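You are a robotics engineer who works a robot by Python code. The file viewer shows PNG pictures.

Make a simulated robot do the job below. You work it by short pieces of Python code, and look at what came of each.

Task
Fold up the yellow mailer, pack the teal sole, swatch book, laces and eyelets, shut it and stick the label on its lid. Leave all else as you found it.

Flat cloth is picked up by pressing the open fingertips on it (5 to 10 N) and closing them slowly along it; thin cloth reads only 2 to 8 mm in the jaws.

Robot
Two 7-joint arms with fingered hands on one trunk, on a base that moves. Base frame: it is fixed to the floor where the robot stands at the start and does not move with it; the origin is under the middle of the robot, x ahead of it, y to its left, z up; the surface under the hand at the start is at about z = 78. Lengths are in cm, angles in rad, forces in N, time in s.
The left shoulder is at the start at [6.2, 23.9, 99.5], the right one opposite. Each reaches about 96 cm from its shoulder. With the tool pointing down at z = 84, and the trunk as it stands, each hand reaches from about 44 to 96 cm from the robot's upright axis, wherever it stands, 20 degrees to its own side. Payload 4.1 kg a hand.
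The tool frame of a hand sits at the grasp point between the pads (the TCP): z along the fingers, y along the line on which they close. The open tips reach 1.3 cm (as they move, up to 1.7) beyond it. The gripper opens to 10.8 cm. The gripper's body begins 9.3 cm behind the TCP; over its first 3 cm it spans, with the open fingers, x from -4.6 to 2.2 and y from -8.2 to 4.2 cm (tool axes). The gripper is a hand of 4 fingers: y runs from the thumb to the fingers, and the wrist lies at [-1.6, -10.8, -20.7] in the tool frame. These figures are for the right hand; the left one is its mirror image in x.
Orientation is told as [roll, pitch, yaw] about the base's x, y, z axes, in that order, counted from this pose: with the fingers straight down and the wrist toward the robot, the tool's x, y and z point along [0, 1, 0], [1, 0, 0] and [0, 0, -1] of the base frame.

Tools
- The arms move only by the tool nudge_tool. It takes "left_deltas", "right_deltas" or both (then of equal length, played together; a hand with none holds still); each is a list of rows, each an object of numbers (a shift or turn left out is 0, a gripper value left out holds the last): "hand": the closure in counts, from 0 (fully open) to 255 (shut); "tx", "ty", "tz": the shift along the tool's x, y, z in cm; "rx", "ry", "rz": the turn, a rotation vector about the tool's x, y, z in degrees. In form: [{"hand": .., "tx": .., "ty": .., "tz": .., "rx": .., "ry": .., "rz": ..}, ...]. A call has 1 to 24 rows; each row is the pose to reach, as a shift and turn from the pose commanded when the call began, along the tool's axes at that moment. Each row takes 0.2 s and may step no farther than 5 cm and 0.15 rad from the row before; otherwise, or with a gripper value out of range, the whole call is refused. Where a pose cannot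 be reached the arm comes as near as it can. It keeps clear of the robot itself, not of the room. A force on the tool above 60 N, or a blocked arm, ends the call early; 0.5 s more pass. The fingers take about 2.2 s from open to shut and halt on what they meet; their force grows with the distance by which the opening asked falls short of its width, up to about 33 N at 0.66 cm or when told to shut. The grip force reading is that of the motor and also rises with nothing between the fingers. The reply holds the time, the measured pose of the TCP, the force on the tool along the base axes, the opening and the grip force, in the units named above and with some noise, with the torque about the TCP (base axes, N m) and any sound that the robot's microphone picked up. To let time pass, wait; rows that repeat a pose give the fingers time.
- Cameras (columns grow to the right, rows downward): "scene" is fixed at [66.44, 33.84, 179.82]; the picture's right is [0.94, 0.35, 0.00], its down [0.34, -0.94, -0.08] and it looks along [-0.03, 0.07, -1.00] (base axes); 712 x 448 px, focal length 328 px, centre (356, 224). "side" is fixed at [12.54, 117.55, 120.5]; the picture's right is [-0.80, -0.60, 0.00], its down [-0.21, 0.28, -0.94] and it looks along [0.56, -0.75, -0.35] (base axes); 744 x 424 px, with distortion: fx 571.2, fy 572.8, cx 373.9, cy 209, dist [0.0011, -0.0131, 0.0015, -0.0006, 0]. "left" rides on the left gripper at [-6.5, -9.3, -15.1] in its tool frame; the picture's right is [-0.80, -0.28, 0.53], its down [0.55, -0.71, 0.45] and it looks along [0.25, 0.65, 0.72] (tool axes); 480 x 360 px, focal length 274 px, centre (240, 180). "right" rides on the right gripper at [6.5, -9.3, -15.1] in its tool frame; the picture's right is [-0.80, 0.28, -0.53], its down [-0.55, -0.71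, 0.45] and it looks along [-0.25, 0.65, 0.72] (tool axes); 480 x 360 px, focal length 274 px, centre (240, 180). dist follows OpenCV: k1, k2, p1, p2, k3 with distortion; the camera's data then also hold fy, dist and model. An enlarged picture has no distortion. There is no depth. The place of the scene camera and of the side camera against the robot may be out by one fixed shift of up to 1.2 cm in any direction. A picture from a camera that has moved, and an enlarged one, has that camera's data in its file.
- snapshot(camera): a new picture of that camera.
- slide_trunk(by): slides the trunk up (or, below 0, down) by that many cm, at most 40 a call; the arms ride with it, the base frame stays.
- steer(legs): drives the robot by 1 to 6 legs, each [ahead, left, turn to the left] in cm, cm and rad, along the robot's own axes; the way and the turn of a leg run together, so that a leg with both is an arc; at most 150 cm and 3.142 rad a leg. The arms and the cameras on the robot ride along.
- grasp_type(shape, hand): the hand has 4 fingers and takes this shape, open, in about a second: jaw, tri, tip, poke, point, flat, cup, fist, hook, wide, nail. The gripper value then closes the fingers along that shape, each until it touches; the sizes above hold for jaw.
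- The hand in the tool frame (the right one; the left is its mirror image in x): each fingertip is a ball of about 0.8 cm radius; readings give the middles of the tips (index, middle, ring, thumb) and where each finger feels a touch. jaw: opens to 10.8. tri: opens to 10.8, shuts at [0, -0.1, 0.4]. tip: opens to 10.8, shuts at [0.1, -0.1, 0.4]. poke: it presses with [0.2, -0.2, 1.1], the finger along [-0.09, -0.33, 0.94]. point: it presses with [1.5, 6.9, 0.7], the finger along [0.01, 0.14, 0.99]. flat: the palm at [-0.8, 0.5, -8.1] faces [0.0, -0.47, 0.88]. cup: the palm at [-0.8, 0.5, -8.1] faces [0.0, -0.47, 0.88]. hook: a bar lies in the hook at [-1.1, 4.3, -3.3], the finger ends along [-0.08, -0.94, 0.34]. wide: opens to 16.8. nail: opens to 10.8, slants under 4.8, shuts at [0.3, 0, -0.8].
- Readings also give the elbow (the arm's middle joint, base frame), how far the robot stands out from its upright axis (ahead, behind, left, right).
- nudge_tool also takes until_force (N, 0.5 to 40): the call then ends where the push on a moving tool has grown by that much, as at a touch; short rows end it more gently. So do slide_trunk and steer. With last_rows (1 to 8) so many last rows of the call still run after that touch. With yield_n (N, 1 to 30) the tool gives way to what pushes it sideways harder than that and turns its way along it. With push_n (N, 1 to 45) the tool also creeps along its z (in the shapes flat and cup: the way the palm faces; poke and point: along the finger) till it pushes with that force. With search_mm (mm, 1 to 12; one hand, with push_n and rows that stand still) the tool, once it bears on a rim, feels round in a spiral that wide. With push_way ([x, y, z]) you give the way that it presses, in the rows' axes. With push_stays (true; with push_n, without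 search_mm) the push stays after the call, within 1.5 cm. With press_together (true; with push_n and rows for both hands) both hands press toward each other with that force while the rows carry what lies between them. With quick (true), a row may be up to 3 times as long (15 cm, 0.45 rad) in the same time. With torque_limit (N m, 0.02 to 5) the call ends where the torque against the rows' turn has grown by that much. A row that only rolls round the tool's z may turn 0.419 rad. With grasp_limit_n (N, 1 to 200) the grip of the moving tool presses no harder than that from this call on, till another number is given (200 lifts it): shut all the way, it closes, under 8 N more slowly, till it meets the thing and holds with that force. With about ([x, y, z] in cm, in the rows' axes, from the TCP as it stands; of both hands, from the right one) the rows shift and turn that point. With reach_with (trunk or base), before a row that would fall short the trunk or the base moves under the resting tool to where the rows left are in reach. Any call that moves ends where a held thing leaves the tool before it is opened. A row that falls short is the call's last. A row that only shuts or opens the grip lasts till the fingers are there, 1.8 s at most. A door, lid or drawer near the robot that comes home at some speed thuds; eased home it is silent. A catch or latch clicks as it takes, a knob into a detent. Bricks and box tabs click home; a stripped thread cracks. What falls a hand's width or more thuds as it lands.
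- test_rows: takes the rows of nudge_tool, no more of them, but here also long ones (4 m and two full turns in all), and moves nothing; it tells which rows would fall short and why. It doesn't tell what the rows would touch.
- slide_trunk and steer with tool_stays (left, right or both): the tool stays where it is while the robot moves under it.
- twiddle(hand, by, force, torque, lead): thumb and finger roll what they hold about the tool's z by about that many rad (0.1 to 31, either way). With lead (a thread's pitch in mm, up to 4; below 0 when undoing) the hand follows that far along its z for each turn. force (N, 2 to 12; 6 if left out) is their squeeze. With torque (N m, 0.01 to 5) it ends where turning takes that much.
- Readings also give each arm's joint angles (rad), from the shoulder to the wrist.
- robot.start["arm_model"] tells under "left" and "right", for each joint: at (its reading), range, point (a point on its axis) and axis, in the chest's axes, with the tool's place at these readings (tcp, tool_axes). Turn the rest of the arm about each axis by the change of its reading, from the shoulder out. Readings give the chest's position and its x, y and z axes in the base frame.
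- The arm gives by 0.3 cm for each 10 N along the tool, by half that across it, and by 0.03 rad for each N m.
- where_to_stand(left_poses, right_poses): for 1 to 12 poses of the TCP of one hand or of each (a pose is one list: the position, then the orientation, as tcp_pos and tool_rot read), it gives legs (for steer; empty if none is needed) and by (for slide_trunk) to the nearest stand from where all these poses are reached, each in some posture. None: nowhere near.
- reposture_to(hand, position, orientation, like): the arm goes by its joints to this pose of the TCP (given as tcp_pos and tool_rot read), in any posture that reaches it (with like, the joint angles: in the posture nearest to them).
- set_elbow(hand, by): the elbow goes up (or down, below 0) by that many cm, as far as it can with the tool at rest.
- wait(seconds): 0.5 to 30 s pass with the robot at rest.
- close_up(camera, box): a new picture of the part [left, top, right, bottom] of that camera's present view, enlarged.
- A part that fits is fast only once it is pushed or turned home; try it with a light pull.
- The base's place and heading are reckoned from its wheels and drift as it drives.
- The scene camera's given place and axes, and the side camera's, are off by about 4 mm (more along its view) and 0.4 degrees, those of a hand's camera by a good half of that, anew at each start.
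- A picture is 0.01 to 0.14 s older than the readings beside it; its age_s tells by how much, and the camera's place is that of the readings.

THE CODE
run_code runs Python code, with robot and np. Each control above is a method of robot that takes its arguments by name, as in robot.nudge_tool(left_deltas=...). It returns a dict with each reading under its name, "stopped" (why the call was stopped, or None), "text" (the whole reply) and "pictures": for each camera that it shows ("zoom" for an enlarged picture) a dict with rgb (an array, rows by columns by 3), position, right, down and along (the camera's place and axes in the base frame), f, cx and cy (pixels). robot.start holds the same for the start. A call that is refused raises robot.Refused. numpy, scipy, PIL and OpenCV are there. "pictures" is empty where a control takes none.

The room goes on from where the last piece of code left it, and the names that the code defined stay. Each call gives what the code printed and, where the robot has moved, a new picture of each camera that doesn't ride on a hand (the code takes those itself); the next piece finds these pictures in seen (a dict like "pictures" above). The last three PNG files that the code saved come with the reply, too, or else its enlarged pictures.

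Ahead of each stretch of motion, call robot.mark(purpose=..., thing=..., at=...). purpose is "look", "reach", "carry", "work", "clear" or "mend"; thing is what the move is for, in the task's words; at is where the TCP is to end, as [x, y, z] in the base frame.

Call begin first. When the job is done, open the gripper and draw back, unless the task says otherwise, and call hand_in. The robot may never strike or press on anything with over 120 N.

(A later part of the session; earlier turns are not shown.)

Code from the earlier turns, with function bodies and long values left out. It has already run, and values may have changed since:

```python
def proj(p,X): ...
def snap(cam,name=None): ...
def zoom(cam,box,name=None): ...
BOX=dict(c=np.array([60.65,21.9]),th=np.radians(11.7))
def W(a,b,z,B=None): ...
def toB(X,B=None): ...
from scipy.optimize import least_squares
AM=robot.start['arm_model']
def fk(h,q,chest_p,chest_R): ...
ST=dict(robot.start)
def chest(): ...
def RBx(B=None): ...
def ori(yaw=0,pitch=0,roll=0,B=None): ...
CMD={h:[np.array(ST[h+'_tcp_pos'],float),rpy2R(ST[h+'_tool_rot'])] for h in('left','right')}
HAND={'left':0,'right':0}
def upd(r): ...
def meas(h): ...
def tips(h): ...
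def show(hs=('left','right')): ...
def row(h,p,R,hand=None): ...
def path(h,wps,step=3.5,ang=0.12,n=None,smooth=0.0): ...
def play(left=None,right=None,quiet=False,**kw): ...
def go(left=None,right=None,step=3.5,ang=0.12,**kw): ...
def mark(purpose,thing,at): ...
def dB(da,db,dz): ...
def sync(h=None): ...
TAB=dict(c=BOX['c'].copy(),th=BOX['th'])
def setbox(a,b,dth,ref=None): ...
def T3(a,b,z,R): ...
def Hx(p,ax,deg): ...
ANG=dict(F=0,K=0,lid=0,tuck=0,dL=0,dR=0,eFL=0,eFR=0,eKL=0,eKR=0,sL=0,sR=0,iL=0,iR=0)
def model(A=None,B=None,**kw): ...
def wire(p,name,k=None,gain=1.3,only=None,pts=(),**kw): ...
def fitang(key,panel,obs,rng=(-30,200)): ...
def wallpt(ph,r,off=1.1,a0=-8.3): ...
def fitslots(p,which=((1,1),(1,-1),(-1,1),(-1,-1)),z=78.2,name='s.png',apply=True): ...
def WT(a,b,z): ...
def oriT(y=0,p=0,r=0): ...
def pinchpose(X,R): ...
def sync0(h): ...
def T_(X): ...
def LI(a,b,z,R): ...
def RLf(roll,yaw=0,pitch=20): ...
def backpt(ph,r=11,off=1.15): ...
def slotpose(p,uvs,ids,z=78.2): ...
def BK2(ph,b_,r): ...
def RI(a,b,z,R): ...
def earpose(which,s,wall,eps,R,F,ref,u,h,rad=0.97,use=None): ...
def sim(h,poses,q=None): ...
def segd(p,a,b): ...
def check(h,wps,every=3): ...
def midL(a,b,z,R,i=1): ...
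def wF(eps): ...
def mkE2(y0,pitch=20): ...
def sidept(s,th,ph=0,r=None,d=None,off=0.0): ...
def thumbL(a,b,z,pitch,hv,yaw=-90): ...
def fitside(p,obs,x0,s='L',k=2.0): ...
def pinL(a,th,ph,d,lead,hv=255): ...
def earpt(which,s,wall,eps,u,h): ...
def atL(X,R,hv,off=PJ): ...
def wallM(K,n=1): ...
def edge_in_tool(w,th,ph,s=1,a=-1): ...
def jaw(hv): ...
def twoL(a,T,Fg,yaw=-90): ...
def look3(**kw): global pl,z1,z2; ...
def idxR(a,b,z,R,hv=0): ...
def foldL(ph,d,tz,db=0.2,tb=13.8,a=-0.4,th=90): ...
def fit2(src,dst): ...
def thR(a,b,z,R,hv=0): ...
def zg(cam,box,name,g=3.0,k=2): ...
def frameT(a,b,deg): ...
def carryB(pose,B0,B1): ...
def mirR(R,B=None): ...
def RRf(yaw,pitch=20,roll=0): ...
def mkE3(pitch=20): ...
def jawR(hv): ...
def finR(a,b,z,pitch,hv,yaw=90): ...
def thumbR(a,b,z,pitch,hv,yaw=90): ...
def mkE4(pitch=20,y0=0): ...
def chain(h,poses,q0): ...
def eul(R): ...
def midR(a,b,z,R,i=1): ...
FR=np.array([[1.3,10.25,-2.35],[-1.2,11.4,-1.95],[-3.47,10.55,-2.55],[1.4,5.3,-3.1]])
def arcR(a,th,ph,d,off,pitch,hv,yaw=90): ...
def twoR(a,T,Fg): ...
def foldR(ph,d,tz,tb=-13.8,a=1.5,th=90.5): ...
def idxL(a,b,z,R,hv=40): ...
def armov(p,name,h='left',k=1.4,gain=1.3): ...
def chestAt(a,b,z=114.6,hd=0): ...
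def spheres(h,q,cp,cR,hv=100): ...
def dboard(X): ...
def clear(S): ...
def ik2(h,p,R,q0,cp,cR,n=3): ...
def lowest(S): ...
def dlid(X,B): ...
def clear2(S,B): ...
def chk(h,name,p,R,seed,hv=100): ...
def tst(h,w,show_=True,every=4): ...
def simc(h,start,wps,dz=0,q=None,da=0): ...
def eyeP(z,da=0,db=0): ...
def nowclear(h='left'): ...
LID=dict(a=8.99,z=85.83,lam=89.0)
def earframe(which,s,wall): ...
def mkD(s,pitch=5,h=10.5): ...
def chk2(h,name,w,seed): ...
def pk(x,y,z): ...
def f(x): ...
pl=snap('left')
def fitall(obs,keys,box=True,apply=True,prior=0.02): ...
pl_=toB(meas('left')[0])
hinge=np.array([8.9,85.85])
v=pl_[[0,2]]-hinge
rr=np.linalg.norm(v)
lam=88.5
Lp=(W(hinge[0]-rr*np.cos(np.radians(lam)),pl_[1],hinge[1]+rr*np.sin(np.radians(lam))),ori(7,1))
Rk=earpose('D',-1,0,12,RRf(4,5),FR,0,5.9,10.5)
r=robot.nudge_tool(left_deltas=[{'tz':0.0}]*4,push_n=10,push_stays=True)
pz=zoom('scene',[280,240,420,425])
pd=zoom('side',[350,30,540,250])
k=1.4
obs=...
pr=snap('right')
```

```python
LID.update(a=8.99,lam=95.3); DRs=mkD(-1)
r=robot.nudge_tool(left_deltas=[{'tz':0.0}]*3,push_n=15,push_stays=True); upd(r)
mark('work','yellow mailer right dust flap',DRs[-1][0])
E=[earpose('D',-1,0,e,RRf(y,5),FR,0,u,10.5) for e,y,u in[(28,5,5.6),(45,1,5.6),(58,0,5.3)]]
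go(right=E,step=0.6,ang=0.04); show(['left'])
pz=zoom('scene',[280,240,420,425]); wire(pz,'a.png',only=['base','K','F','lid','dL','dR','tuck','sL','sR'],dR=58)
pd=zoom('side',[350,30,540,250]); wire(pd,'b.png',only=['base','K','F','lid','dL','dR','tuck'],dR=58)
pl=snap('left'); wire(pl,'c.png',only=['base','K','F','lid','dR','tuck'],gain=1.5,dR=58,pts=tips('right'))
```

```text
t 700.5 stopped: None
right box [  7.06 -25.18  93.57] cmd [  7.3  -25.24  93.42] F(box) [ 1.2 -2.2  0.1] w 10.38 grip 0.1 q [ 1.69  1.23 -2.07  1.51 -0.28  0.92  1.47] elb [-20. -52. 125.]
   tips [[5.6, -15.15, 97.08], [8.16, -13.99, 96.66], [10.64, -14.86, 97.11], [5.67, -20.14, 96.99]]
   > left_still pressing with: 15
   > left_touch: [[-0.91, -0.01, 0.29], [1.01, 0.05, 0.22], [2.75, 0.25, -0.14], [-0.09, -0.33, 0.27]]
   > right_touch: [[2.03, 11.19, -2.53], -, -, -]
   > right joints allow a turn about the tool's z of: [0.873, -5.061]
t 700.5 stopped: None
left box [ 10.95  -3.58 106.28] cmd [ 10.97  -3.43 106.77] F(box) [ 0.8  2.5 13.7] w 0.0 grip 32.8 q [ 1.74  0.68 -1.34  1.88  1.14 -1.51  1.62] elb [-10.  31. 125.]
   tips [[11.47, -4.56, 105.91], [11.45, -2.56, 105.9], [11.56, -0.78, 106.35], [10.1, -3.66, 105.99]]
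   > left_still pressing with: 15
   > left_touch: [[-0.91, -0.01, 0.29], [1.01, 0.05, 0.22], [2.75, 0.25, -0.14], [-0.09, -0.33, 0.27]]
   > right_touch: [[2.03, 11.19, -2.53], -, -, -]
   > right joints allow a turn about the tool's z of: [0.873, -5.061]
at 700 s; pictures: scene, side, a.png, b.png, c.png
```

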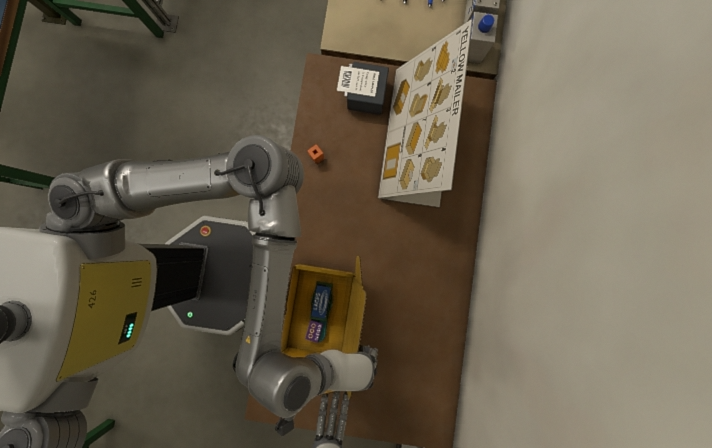

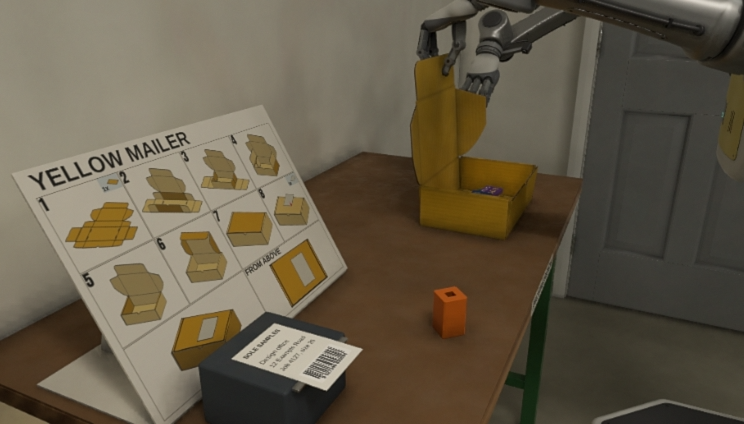

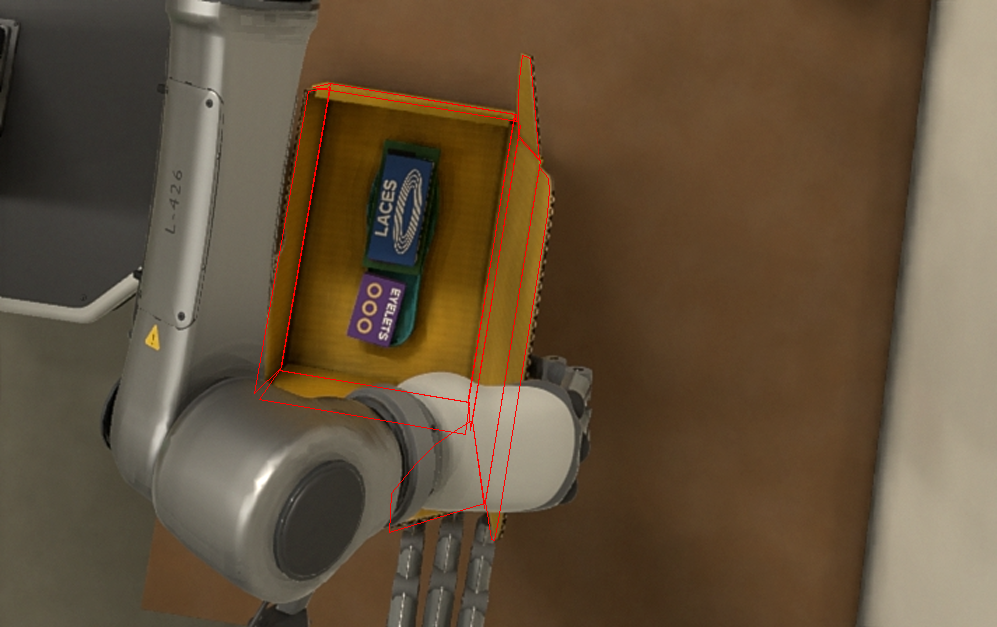

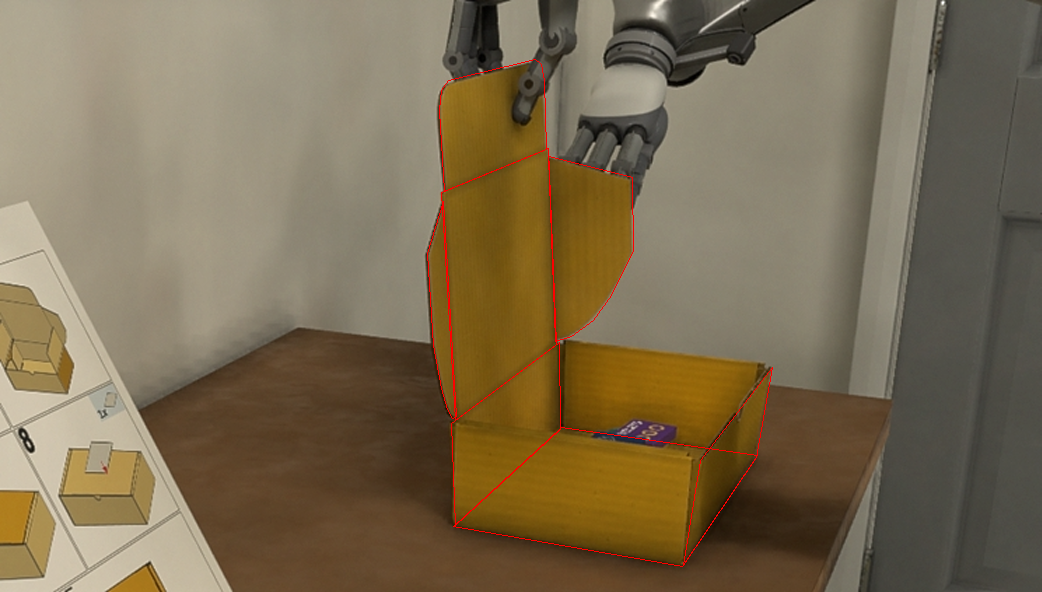

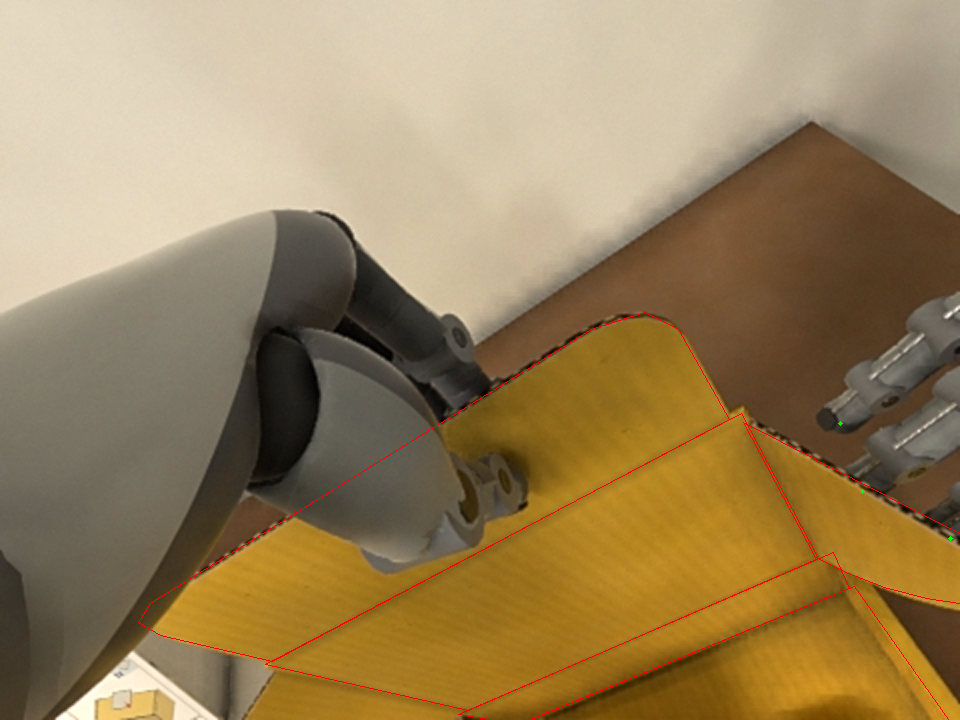

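```python
go(right=DRs[4:8],step=1.1,ang=0.06,quiet=True)
r=go(right=DRs[8:],step=0.6,ang=0.04,until_force=7); show(['left'])
pd=zoom('side',[380,40,540,200]); wire(pd,'b.png',only=['base','K','F','lid','dL','dR','tuck'],dR=168)
pl=snap('left'); wire(pl,'c.png',only=['base','K','F','lid','dR','tuck'],gain=1.5,dR=168,pts=tips('right'))
pr=snap('right'); wire(pr,'a.png',only=['base','K','F','lid','dR','tuck'],gain=1.7,dR=168,pts=tips('right'))
```

```text
t 705.8 stopped: None
right box [  1.05 -15.39  93.13] cmd [  1.18 -15.29  93.01] F(box) [-1.4 -0.5  0.5] w 0.0 grip 0.1 q [ 1.86  1.23 -2.21  1.94 -0.42  0.32  1.97] elb [-20. -51. 129.]
   tips [[3.27, -5.39, 96.65], [6.06, -5.21, 96.23], [7.77, -6.94, 96.65], [1.42, -10.16, 96.54]]
   > left_still pressing with: 15
   > left_touch: [[-1.0, 0.04, 0.29], [0.89, 0.07, 0.29], [2.76, 0.29, -0.29], [-0.19, -0.19, 0.21]]
   > right_touch: [-, -, [-3.97, 11.42, -2.48], -]
   > right joints allow a turn about the tool's z of: [0.349, -2.269]
t 705.8 stopped: None
left box [ 10.98  -3.65 106.23] cmd [ 10.97  -3.43 106.77] F(box) [ 2.6  3.1 15.2] w 0.01 grip 33.0 q [ 1.73  0.67 -1.34  1.88  1.13 -1.51  1.62] elb [-10.  31. 125.]
   tips [[11.58, -4.66, 105.89], [11.58, -2.69, 105.87], [11.71, -0.81, 106.41], [10.32, -3.76, 106.08]]
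   > left_still pressing with: 15
   > left_touch: [[-1.0, 0.04, 0.29], [0.89, 0.07, 0.29], [2.76, 0.29, -0.29], [-0.19, -0.19, 0.21]]
   > right_touch: [-, -, [-3.97, 11.42, -2.48], -]
   > right joints allow a turn about the tool's z of: [0.349, -2.269]
at 706 s; pictures: scene, side, b.png, c.png, a.png
```

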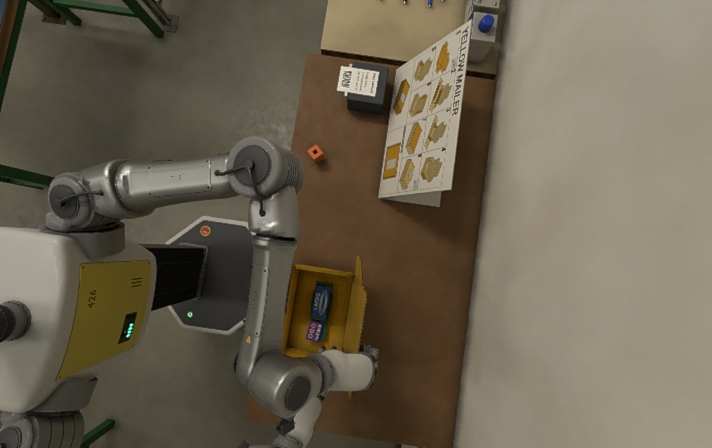

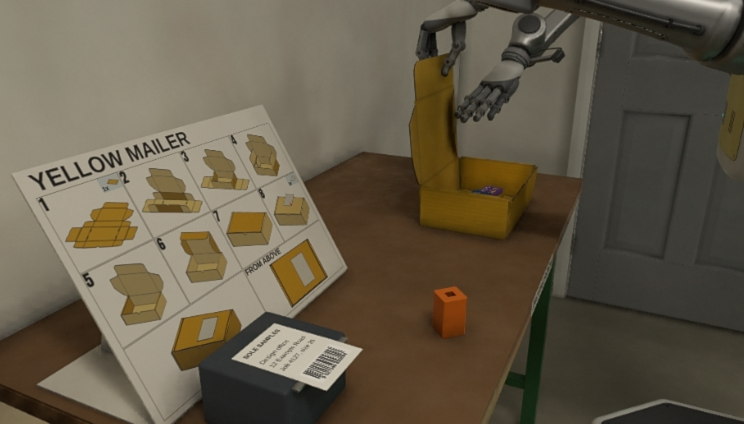

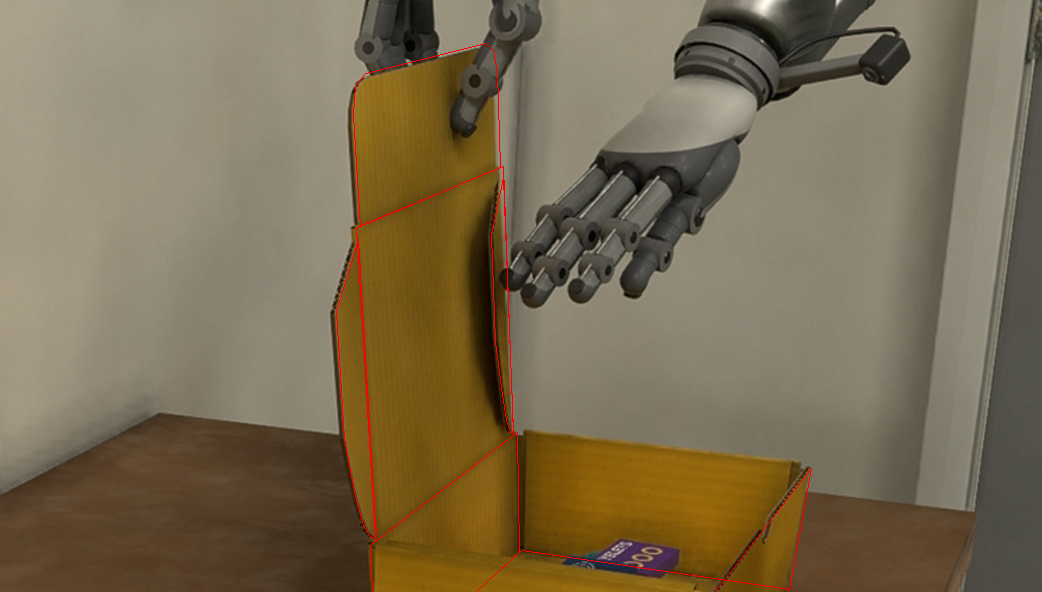

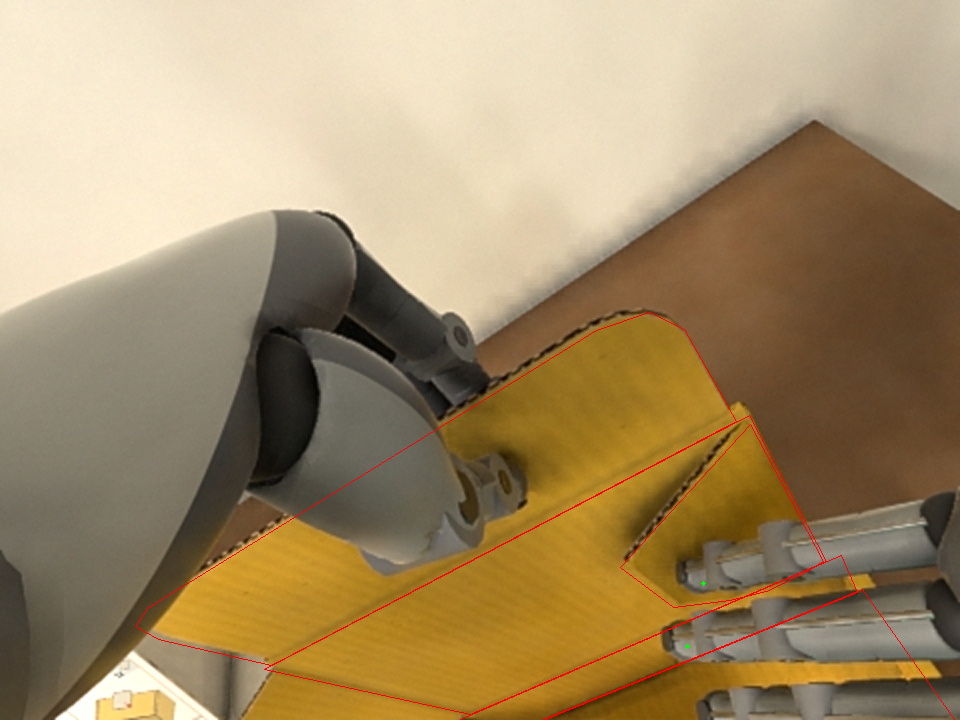

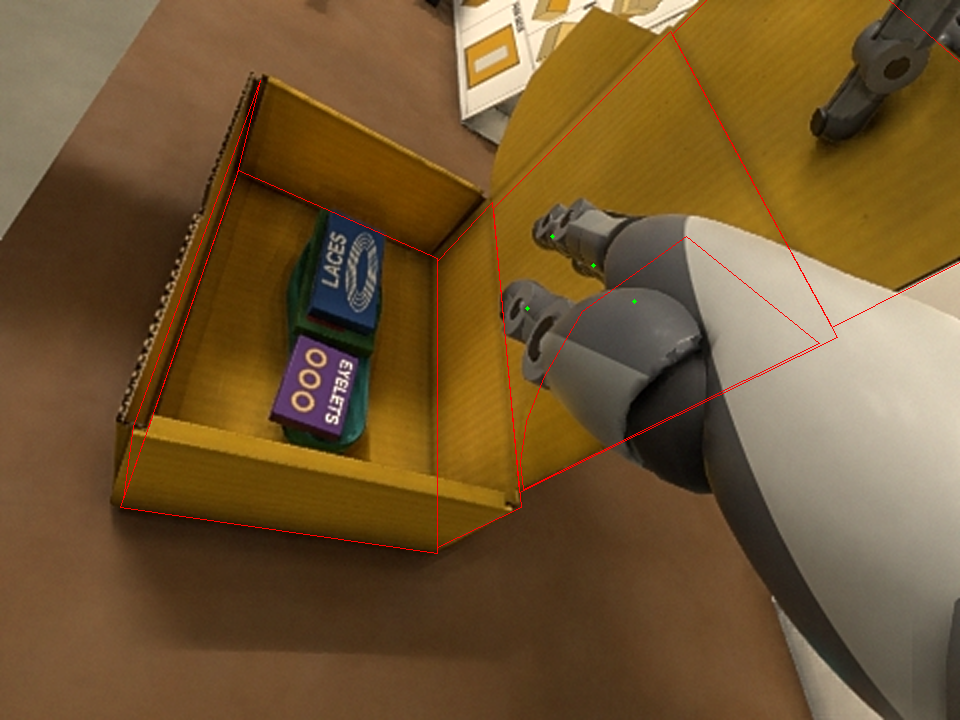

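```python
e1=(DRs[-1][0]+dB(0.4,0,0),DRs[-1][1])
go(right=[e1],step=0.4,quiet=True)
upd(robot.wait(seconds=3.5))
outR=(DRs[5][0]+dB(-1,-4,5),ori(80,5))
mark('clear','yellow mailer right dust flap',outR[0])
go(right=[DRs[8],DRs[6],(DRs[5][0]+dB(0,-1.5,1),DRs[5][1]),outR],step=2.2,ang=0.1)
pd=zoom('side',[380,40,540,200]); wire(pd,'b.png',only=['base','K','F','lid','dL','dR','tuck'],dR=90)
pl=snap('left'); wire(pl,'c.png',only=['base','K','F','lid','dR','tuck','sR'],gain=1.5,dR=90,pts=tips('right'))
pr=snap('right'); wire(pr,'a.png',only=['base','K','F','lid','dR','tuck'],gain=1.7,dR=90,pts=tips('right'))
```

```text
t 712.1 stopped: None
right box [  2.85 -27.95  98.86] cmd [  2.99 -27.71  98.76] F(box) [-0.2  0.4 -0.3] w 0.0 grip 0.1 q [ 1.84  1.43 -2.12  1.7  -0.37  0.84  1.68] elb [-27. -55. 128.]
   tips [[3.28, -17.72, 102.4], [5.79, -17.01, 102.02], [7.98, -18.47, 102.42], [2.29, -22.75, 102.28]]
   > left_still pressing with: 15
   > left_touch: [[-1.16, -0.03, 0.31], [0.92, 0.11, 0.26], [2.74, 0.18, -0.2], [-0.28, -0.25, 0.2]]
   > right joints allow a turn about the tool's z of: [0.698, -5.411]
at 712 s; pictures: scene, side, b.png, c.png, a.png
```

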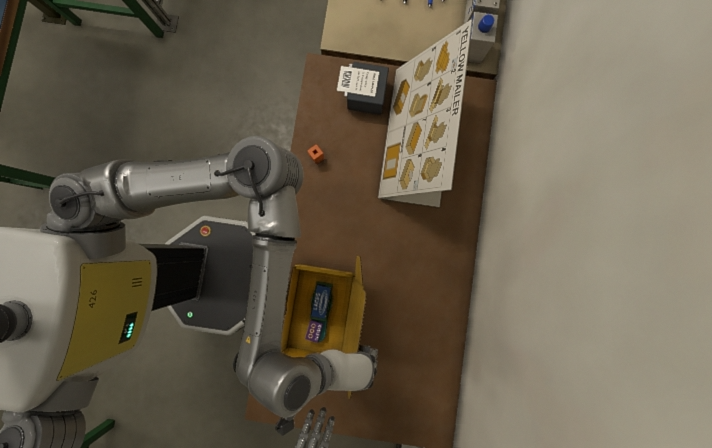

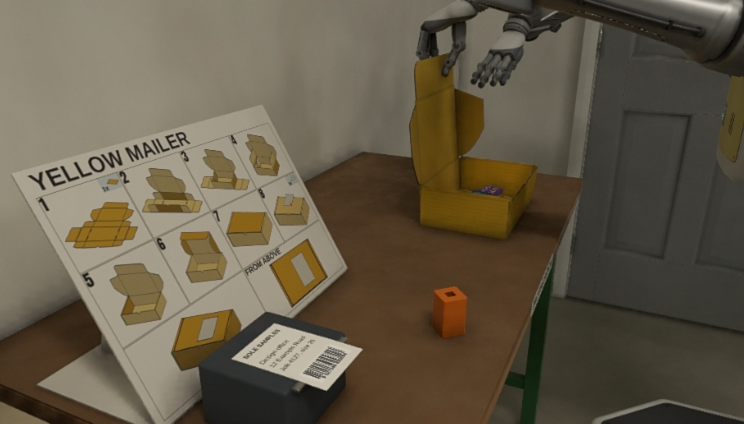

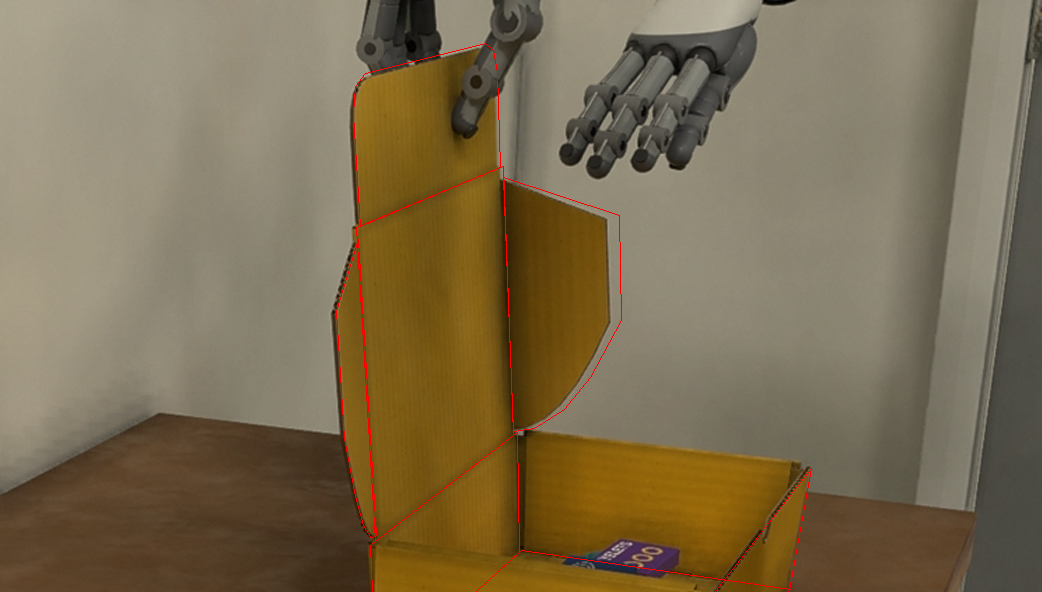

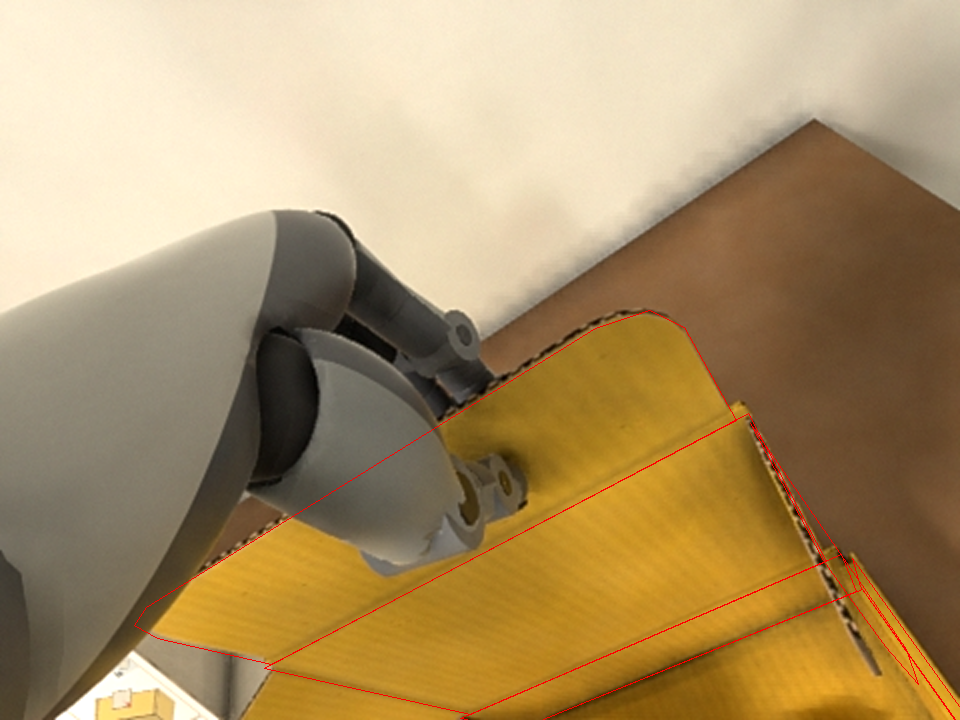

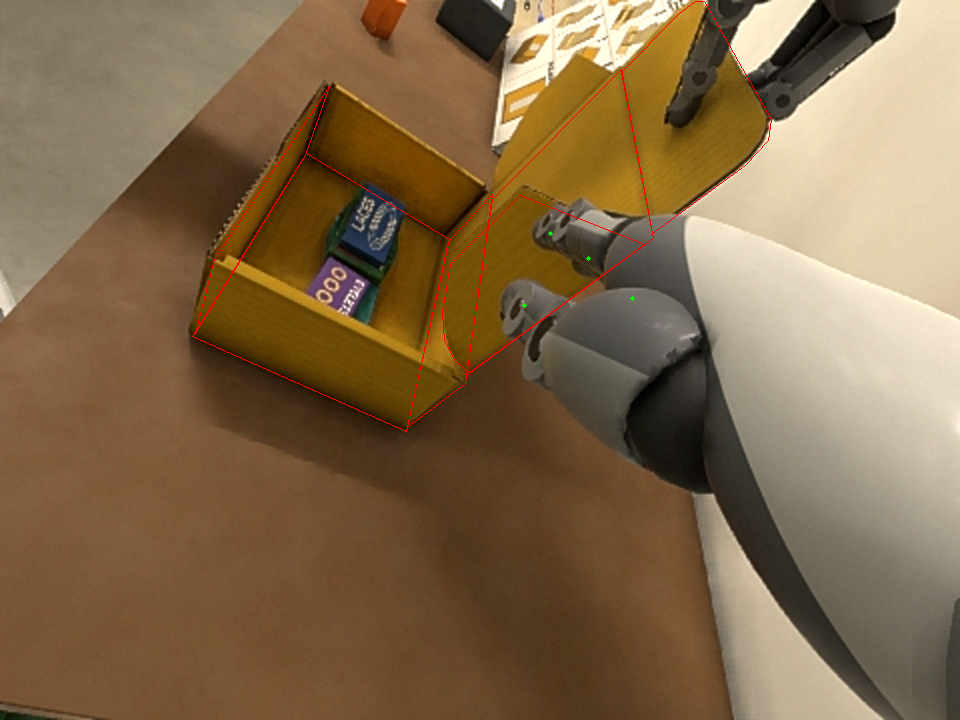

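```python
ANG['dR']=98; DLs=mkD(1)
mark('reach','yellow mailer tuck flap (steady the lid)',W(10.9,4,106.3))
r=robot.grasp_type(shape='jaw',hand='right'); upd(r); HAND['right']=0
# take the push off and open
Rl0=CMD['left'][1]; sync('left'); pm=meas('left')[0]
CMD['left'][1]=Rl0
play(left=[(pm+[0,0,0.1],Rl0,255),(pm+[0,0,0.1],Rl0,170),(pm+[0,0,0.1],Rl0,170)])
sync0('left'); sync0('right')
preL=(DLs[0][0]+dB(0.3,5.0,0),DLs[0][1])
wl=[(W(11.3,-3,112.3),ori(0,-3)),(W(11.5,11,113),ori(-28,0)),(W(13,25,104),ori(-68,4)),preL]
wr=[(W(3,-27,105),ori(70,6),60),(W(6,-15,113),ori(40,5),120),(W(11.2,3,112.3),ori(0,-4),165),(W(10.9,4,106.3),ori(0,-5),165)]
ok=tst('left',wl+DLs) & tst('right',wr)
lp=path('left',wl,step=3.0,ang=0.11); rp=path('right',wr,step=2.6,ang=0.1); print(len(lp),len(rp))
print([round(float(np.linalg.norm(lp[min(i,len(lp)-1)][0]-rp[i][0]))) for i in range(len(rp))])
```

```text
t 715.0 stopped: None
left box [ 10.83  -3.58 105.89] cmd [ 11.04  -3.66 106.19] F(box) [-0.4  0.1  0. ] w 3.6 grip 0.1 q [ 1.73  0.67 -1.34  1.88  1.14 -1.52  1.63] elb [-10.  31. 124.]
   tips [[13.48, -4.39, 105.58], [13.38, -2.54, 105.47], [13.47, -0.78, 105.95], [8.28, -3.44, 105.52]]
   > left_mean force: [-0.04, 0.07, -0.17]
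   > right_mean force: [-0.06, 0.52, 0.04]
   > left joints allow a turn about the tool's z of: [2.793, -1.92]
every row is in reach
    [[1.8, 1.2, -1.5, 1.6], [1.8, 1.3, -1.5, 1.3], [1.9, 1.4, -1.3, 0.9], [1.9, 1.6, -1.1, 0.4], [1.7, 1.9, -1.1, -0.2], [1.5, 2.1, -1.3, -0.8], [1.2, 2.1, -1.4, -1.2], [1.4, 2.1, -1.4, -1.1], [1.8, 2.1, -1.2, -0.9], [2.1, 1.9, -0.9, -0.5], [2.2, 1.7, -0.8, -0.1]] err 0.01 {'board': (4.8, 'tip'), 'wall': (22.5, 'wrist'), 'lid': (-0.2, 'tip')}
right hand would fall short: row 3, 4 (row 3: joint 3, 7 at its end (1 is at the shoulder); short by 15.0 cm and 0.593 rad; the last pose is in reach with the trunk moved by -10.0 cm; with reach_with the robot looks for a place from which the rows are in reach)
    [[1.7, -0.4, 0.8, 1.8], [1.8, -0.5, 0.7, 2.2], [1.8, -0.6, 0.5, 2.7], [1.8, -0.4, 0.4, 3.0], [1.8, 0.1, 0.3, 3.0], [1.7, 0.4, 0.5, 3.0], [1.7, 0.5, 0.4, 3.0]] err 24.8 {'board': (25.7, 'fing'), 'wall': (28.9, 'fing'), 'lid': (1.3, 'tip')}
18 18
[27, 27, 27, 28, 28, 29, 29, 29, 29, 29, 29, 29, 29, 29, 29, 29, 30, 31]
at 715 s; pictures: scene, side
```

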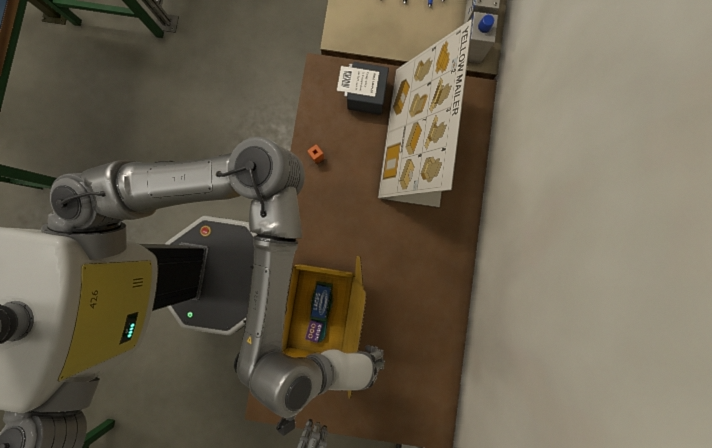

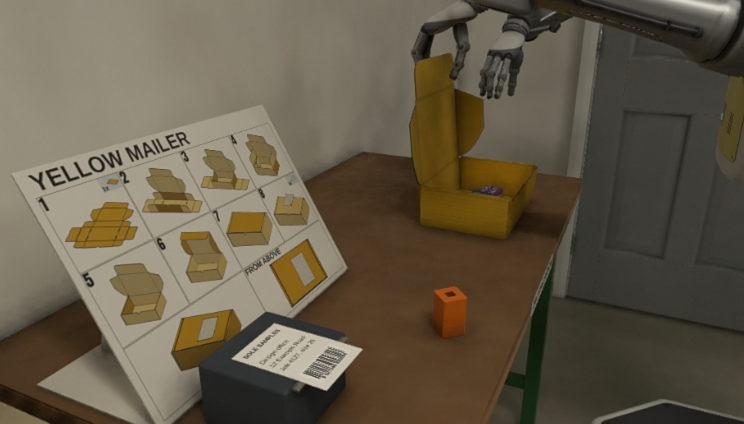

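```python
rg=np.array(AM['right']['range']); best=[]
for pit in(0,12,22,32):
  for rol in(-20,-10,0,10,20):
    for a1 in(0,5):
      w=[(W(a1,-25,104),ori(72,5+pit*.6,rol*.6),60),(W(a1+2,-14,113),ori(42,pit,rol),120),(W(11.2,3,112.3),ori(0,-4),165),(W(10.9,4,106.3),ori(0,-5),165)]
      S=sim('right',path('right',w,step=2)); qs=np.array([s[0] for s in S]); m=np.minimum(qs-rg[:,0],rg[:,1]-qs).min()
      jump=np.abs(np.diff(qs,axis=0)).max()
      best.append((round(max(s[2] for s in S),1),-round(m,2),round(jump,2),pit,rol,a1,w))
best.sort(key=lambda x:x[:3])
for b in best[:6]: print(b[:6]); tst('right',b[6],False)
```

```text
(np.float64(0.0), np.float64(-0.06), np.float64(0.44), 32, -20, 5)
right hand would fall short: row 3, 4 (row 3: the arm would meet the other arm; short by 11.3 cm and 0.628 rad; the last pose is in reach with the trunk moved by -10.0 cm; with reach_with the robot looks for a place from which the rows are in reach)
(np.float64(0.3), np.float64(-0.0), np.float64(0.48), 32, -20, 0)
right hand would fall short: row 3, 4 (row 3: the arm would meet the other arm; short by 13.6 cm and 0.681 rad; the last pose is in reach with the trunk moved by -10.0 cm; with reach_with the robot looks for a place from which the rows are in reach)
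(np.float64(0.7), np.float64(-0.0), np.float64(0.51), 32, -10, 5)
right hand would fall short: row 3, 4 (row 3: the arm would meet the other arm; short by 10.9 cm and 0.611 rad; the last pose is in reach with the trunk moved by -10.0 cm; with reach_with the robot looks for a place from which the rows are in reach)
(np.float64(0.8), np.float64(-0.0), np.float64(0.5), 32, -10, 0)
right hand would fall short: row 3, 4 (row 3: the arm would meet the other arm; short by 12.0 cm and 0.611 rad; the last pose is in reach with the trunk moved by -10.0 cm; with reach_with the robot looks for a place from which the rows are in reach)
(np.float64(1.8), np.float64(-0.0), np.float64(0.51), 32, 0, 0)
right hand would fall short: row 3, 4 (row 3: the arm would meet the other arm; short by 10.5 cm and 0.524 rad; the last pose is in reach with the trunk moved by -10.0 cm; with reach_with the robot looks for a place from which the rows are in reach)
(np.float64(2.5), np.float64(-0.0), np.float64(0.45), 32, 0, 5)
right hand would fall short: row 3, 4 (row 3: the arm would meet the other arm; short by 9.8 cm and 0.541 rad; the last pose is in reach with the trunk moved by -10.0 cm; with reach_with the robot looks for a place from which the rows are in reach)
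at 715 s; pictures: scene, side
```

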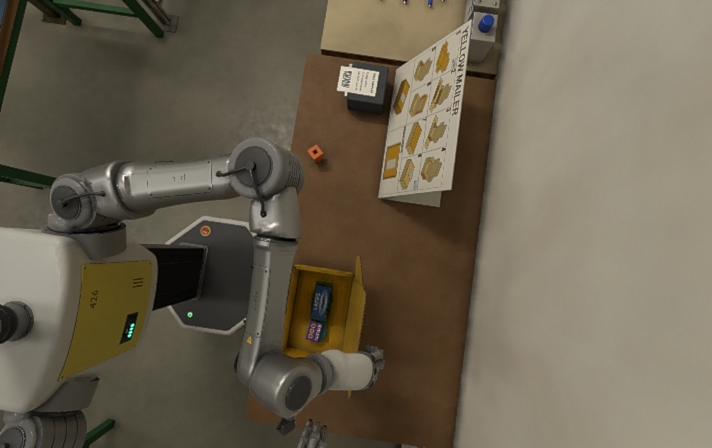

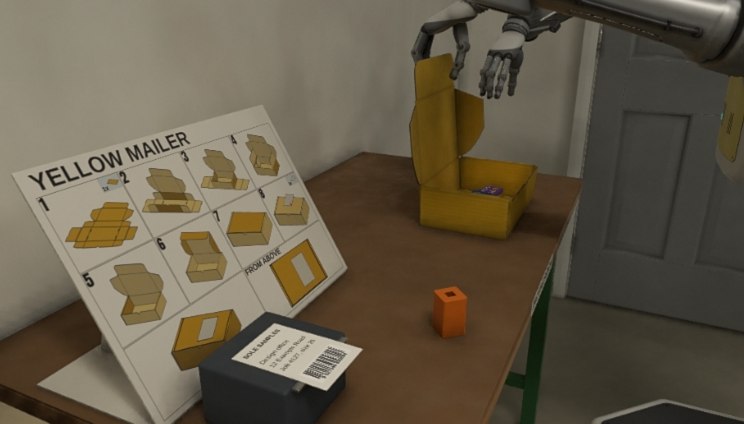

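```python
cp,cR=chest(); q0=np.array(ST['right_joint angles'])
top=(W(11.2,3.5,112.3),ori(0,-4),165)
q1=ik2('right',top[0],top[1],[2.0,0.6,-1.7,1.7,1.3,-1.2,1.6],cp,cR)[0]; print(np.round(q1,2))
JP=[]
for t in np.linspace(0,1,9)[1:-1]:
    q=q0+(q1-q0)*t; p,R,pts,_=fk('right',q,cp,cR); JP.append((p,R,165*min(1,t*1.5)))
    M=RBx().T@R; print(round(t,2),np.round(toB(p),1),np.round(M[:,1],2),np.round(M[:,2],2),round(min(dlid(X-dB(1.5,0,0),BOX)-r for X,r,n in spheres('right',q,cp,cR,JP[-1][2])),1))
wr=JP+[top,(W(10.9,4,106.3),ori(0,-5),165)]
rp=path('right',wr,step=2.8,ang=0.11); lp=path('left',wl,n=min(len(rp),17)); print(len(rp))
lp=lp+[lp[-1]]*(len(rp)-len(lp))
r=robot.test_rows(left_deltas=[row('left',x[0],x[1]) for x in lp[:24]],right_deltas=[row('right',x[0],x[1]) for x in rp[:24]]); print(r['text'])
S=sim('right',rp); print([np.round(s[0][4:],1).tolist() for s in S[::2]],max(s[2] for s in S))
```

```text
[ 2.08  0.66 -1.6   1.69  1.54 -1.29  1.5 ]
0.12 [ 10.1 -20.3 105.2] [0.29 0.91 0.3 ] [ 0.19  0.25 -0.95] 2.2
0.25 [ 15.9 -14.1 111.7] [0.41 0.78 0.47] [ 0.32  0.35 -0.88] 6.9
0.38 [ 20.2  -9.5 116.7] [0.54 0.62 0.57] [ 0.41  0.39 -0.82] 8.2
0.5 [ 22.9  -6.  119.6] [0.68 0.45 0.58] [ 0.44  0.39 -0.81] 11.5
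0.62 [ 23.6  -3.  120. ] [0.81 0.29 0.51] [ 0.41  0.34 -0.85] 12.8
0.75 [ 22.   -0.4 118.3] [0.92 0.16 0.36] [ 0.31  0.26 -0.91] 10.8
0.88 [ 17.8   1.9 115.3] [0.99 0.07 0.16] [ 0.15  0.15 -0.98] 5.9
25
every row is in reach
left fingertips at the last pose, as now bent (base frame): [[70.8, 44.9, 92.5], [72.6, 45.3, 92.4], [74.4, 45.5, 92.9], [70.9, 50.2, 92.1]]
right fingertips at the last pose, as now bent (base frame): [[78.4, 21.8, 108.2], [78.8, 20.0, 108.2], [79.2, 18.2, 108.6], [66.7, 17.9, 109.4]]
[[-0.3, 0.8, 1.7], [-0.3, 0.7, 1.7], [-0.2, 0.6, 1.7], [-0.1, 0.4, 1.8], [-0.1, 0.3, 1.8], [-0.0, 0.1, 1.9], [0.1, -0.0, 2.1], [0.3, -0.2, 2.3], [0.6, -0.2, 2.4], [1.2, -0.0, 2.2], [0.4, 0.3, 3.0], [0.4, 0.5, 3.0], [0.5, 0.4, 3.0]] 24.727426286130086
at 715 s; pictures: scene, side
```

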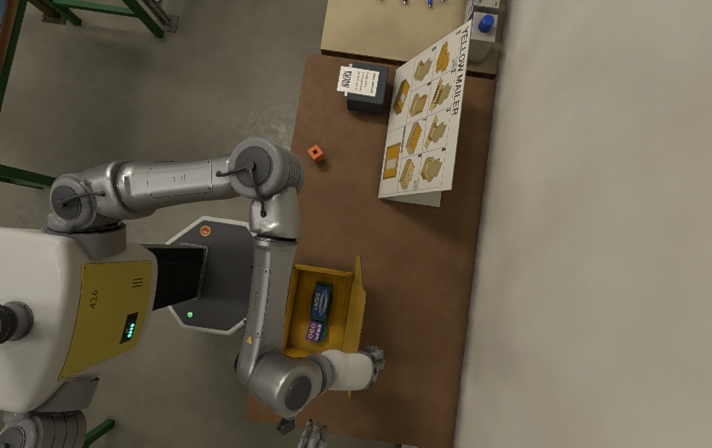

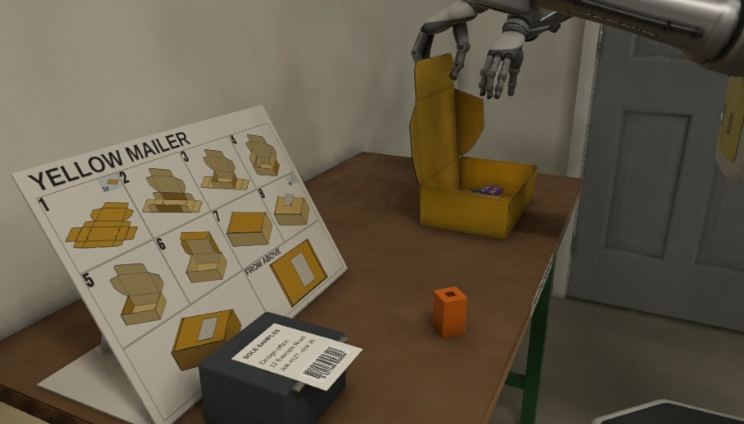

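```python
def tst2(lp,rp):
    n=max(len(lp),len(rp)); lp=lp+[lp[-1]]*(n-len(lp)); rp=rp+[rp[-1]]*(n-len(rp))
    r=robot.test_rows(left_deltas=[row('left',x[0],x[1]) for x in lp[:24]],right_deltas=[row('right',x[0],x[1]) for x in rp[:24]]); t=r['text'].split('\n')[0]; print(n,t); return 'would fall short' not in r['text']
base=[(8,-21,105),(10.5,-15,111),(12,-10.5,114),(12.5,-6.5,115),(12.5,-3,115),(12.5,-0.4,114.5),(12,1.9,113.5)]
sel=None
for kk in(0.35,0.6,1.0):
    w=[(W(*b)*(1-kk)+j[0]*kk,j[1],j[2]) for b,j in zip(base,JP)]+[top]
    rp=path('right',w,step=2.8,ang=0.11); lp=path('left',wl,n=min(len(rp),16))
    rp_t=rp+[(W(10.9,4,106.3),ori(0,-5),165)]
    if tst2(lp,rp_t): sel=kk; break
print(sel)
if sel:
    play(left=lp,right=rp)
    nowclear('left')
    pz=zoom('scene',[280,200,440,425]); wire(pz,'a.png',only=['base','K','F','lid','dL','dR','tuck','sL','sR'])
    pr=snap('right'); wire(pr,'b.png',only=['base','K','F','lid','dL','dR','tuck'],gain=1.7,pts=tips('right'))
    pl=snap('left'); wire(pl,'c.png',only=['base','K','F','lid','dL','dR','tuck'],gain=1.5,pts=tips('left'))
```

```text
22 every row is in reach
0.35
t 720.4 stopped: None
left box [14.97 31.84 92.51] cmd [14.8  31.64 92.75] F(box) [-0.6  0.4  0.5] w 3.6 grip 0.1 q [ 1.18  1.04 -0.88  1.2   2.11 -1.46 -1.2 ] elb [-18.  48. 111.]
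   tips [[14.05, 29.22, 92.37], [15.88, 29.17, 92.24], [17.62, 29.23, 92.65], [15.18, 34.47, 91.96]]
right box [ 11.1    3.79 112.31] cmd [ 11.2   3.5 112.3] F(box) [0.  0.6 0. ] w 3.87 grip 0.1 q [ 2.42  0.57 -2.07  1.7   1.86 -0.88  1.46] elb [-20. -23. 144.]
   tips [[13.64, 4.71, 111.7], [13.72, 2.77, 111.76], [13.91, 1.04, 112.16], [8.33, 3.63, 112.22]]
   > left joints allow a turn about the tool's z of: [0.698, -4.014]
   > right joints allow a turn about the tool's z of: [1.047, -2.269]
{'board': (4.1, 'tip'), 'wall': (22.7, 'wrist'), 'lid': (8.7, 'fing')} elbow [-17.26  39.88 111.15]
at 720 s; pictures: scene, side, a.png, b.png, c.png
```

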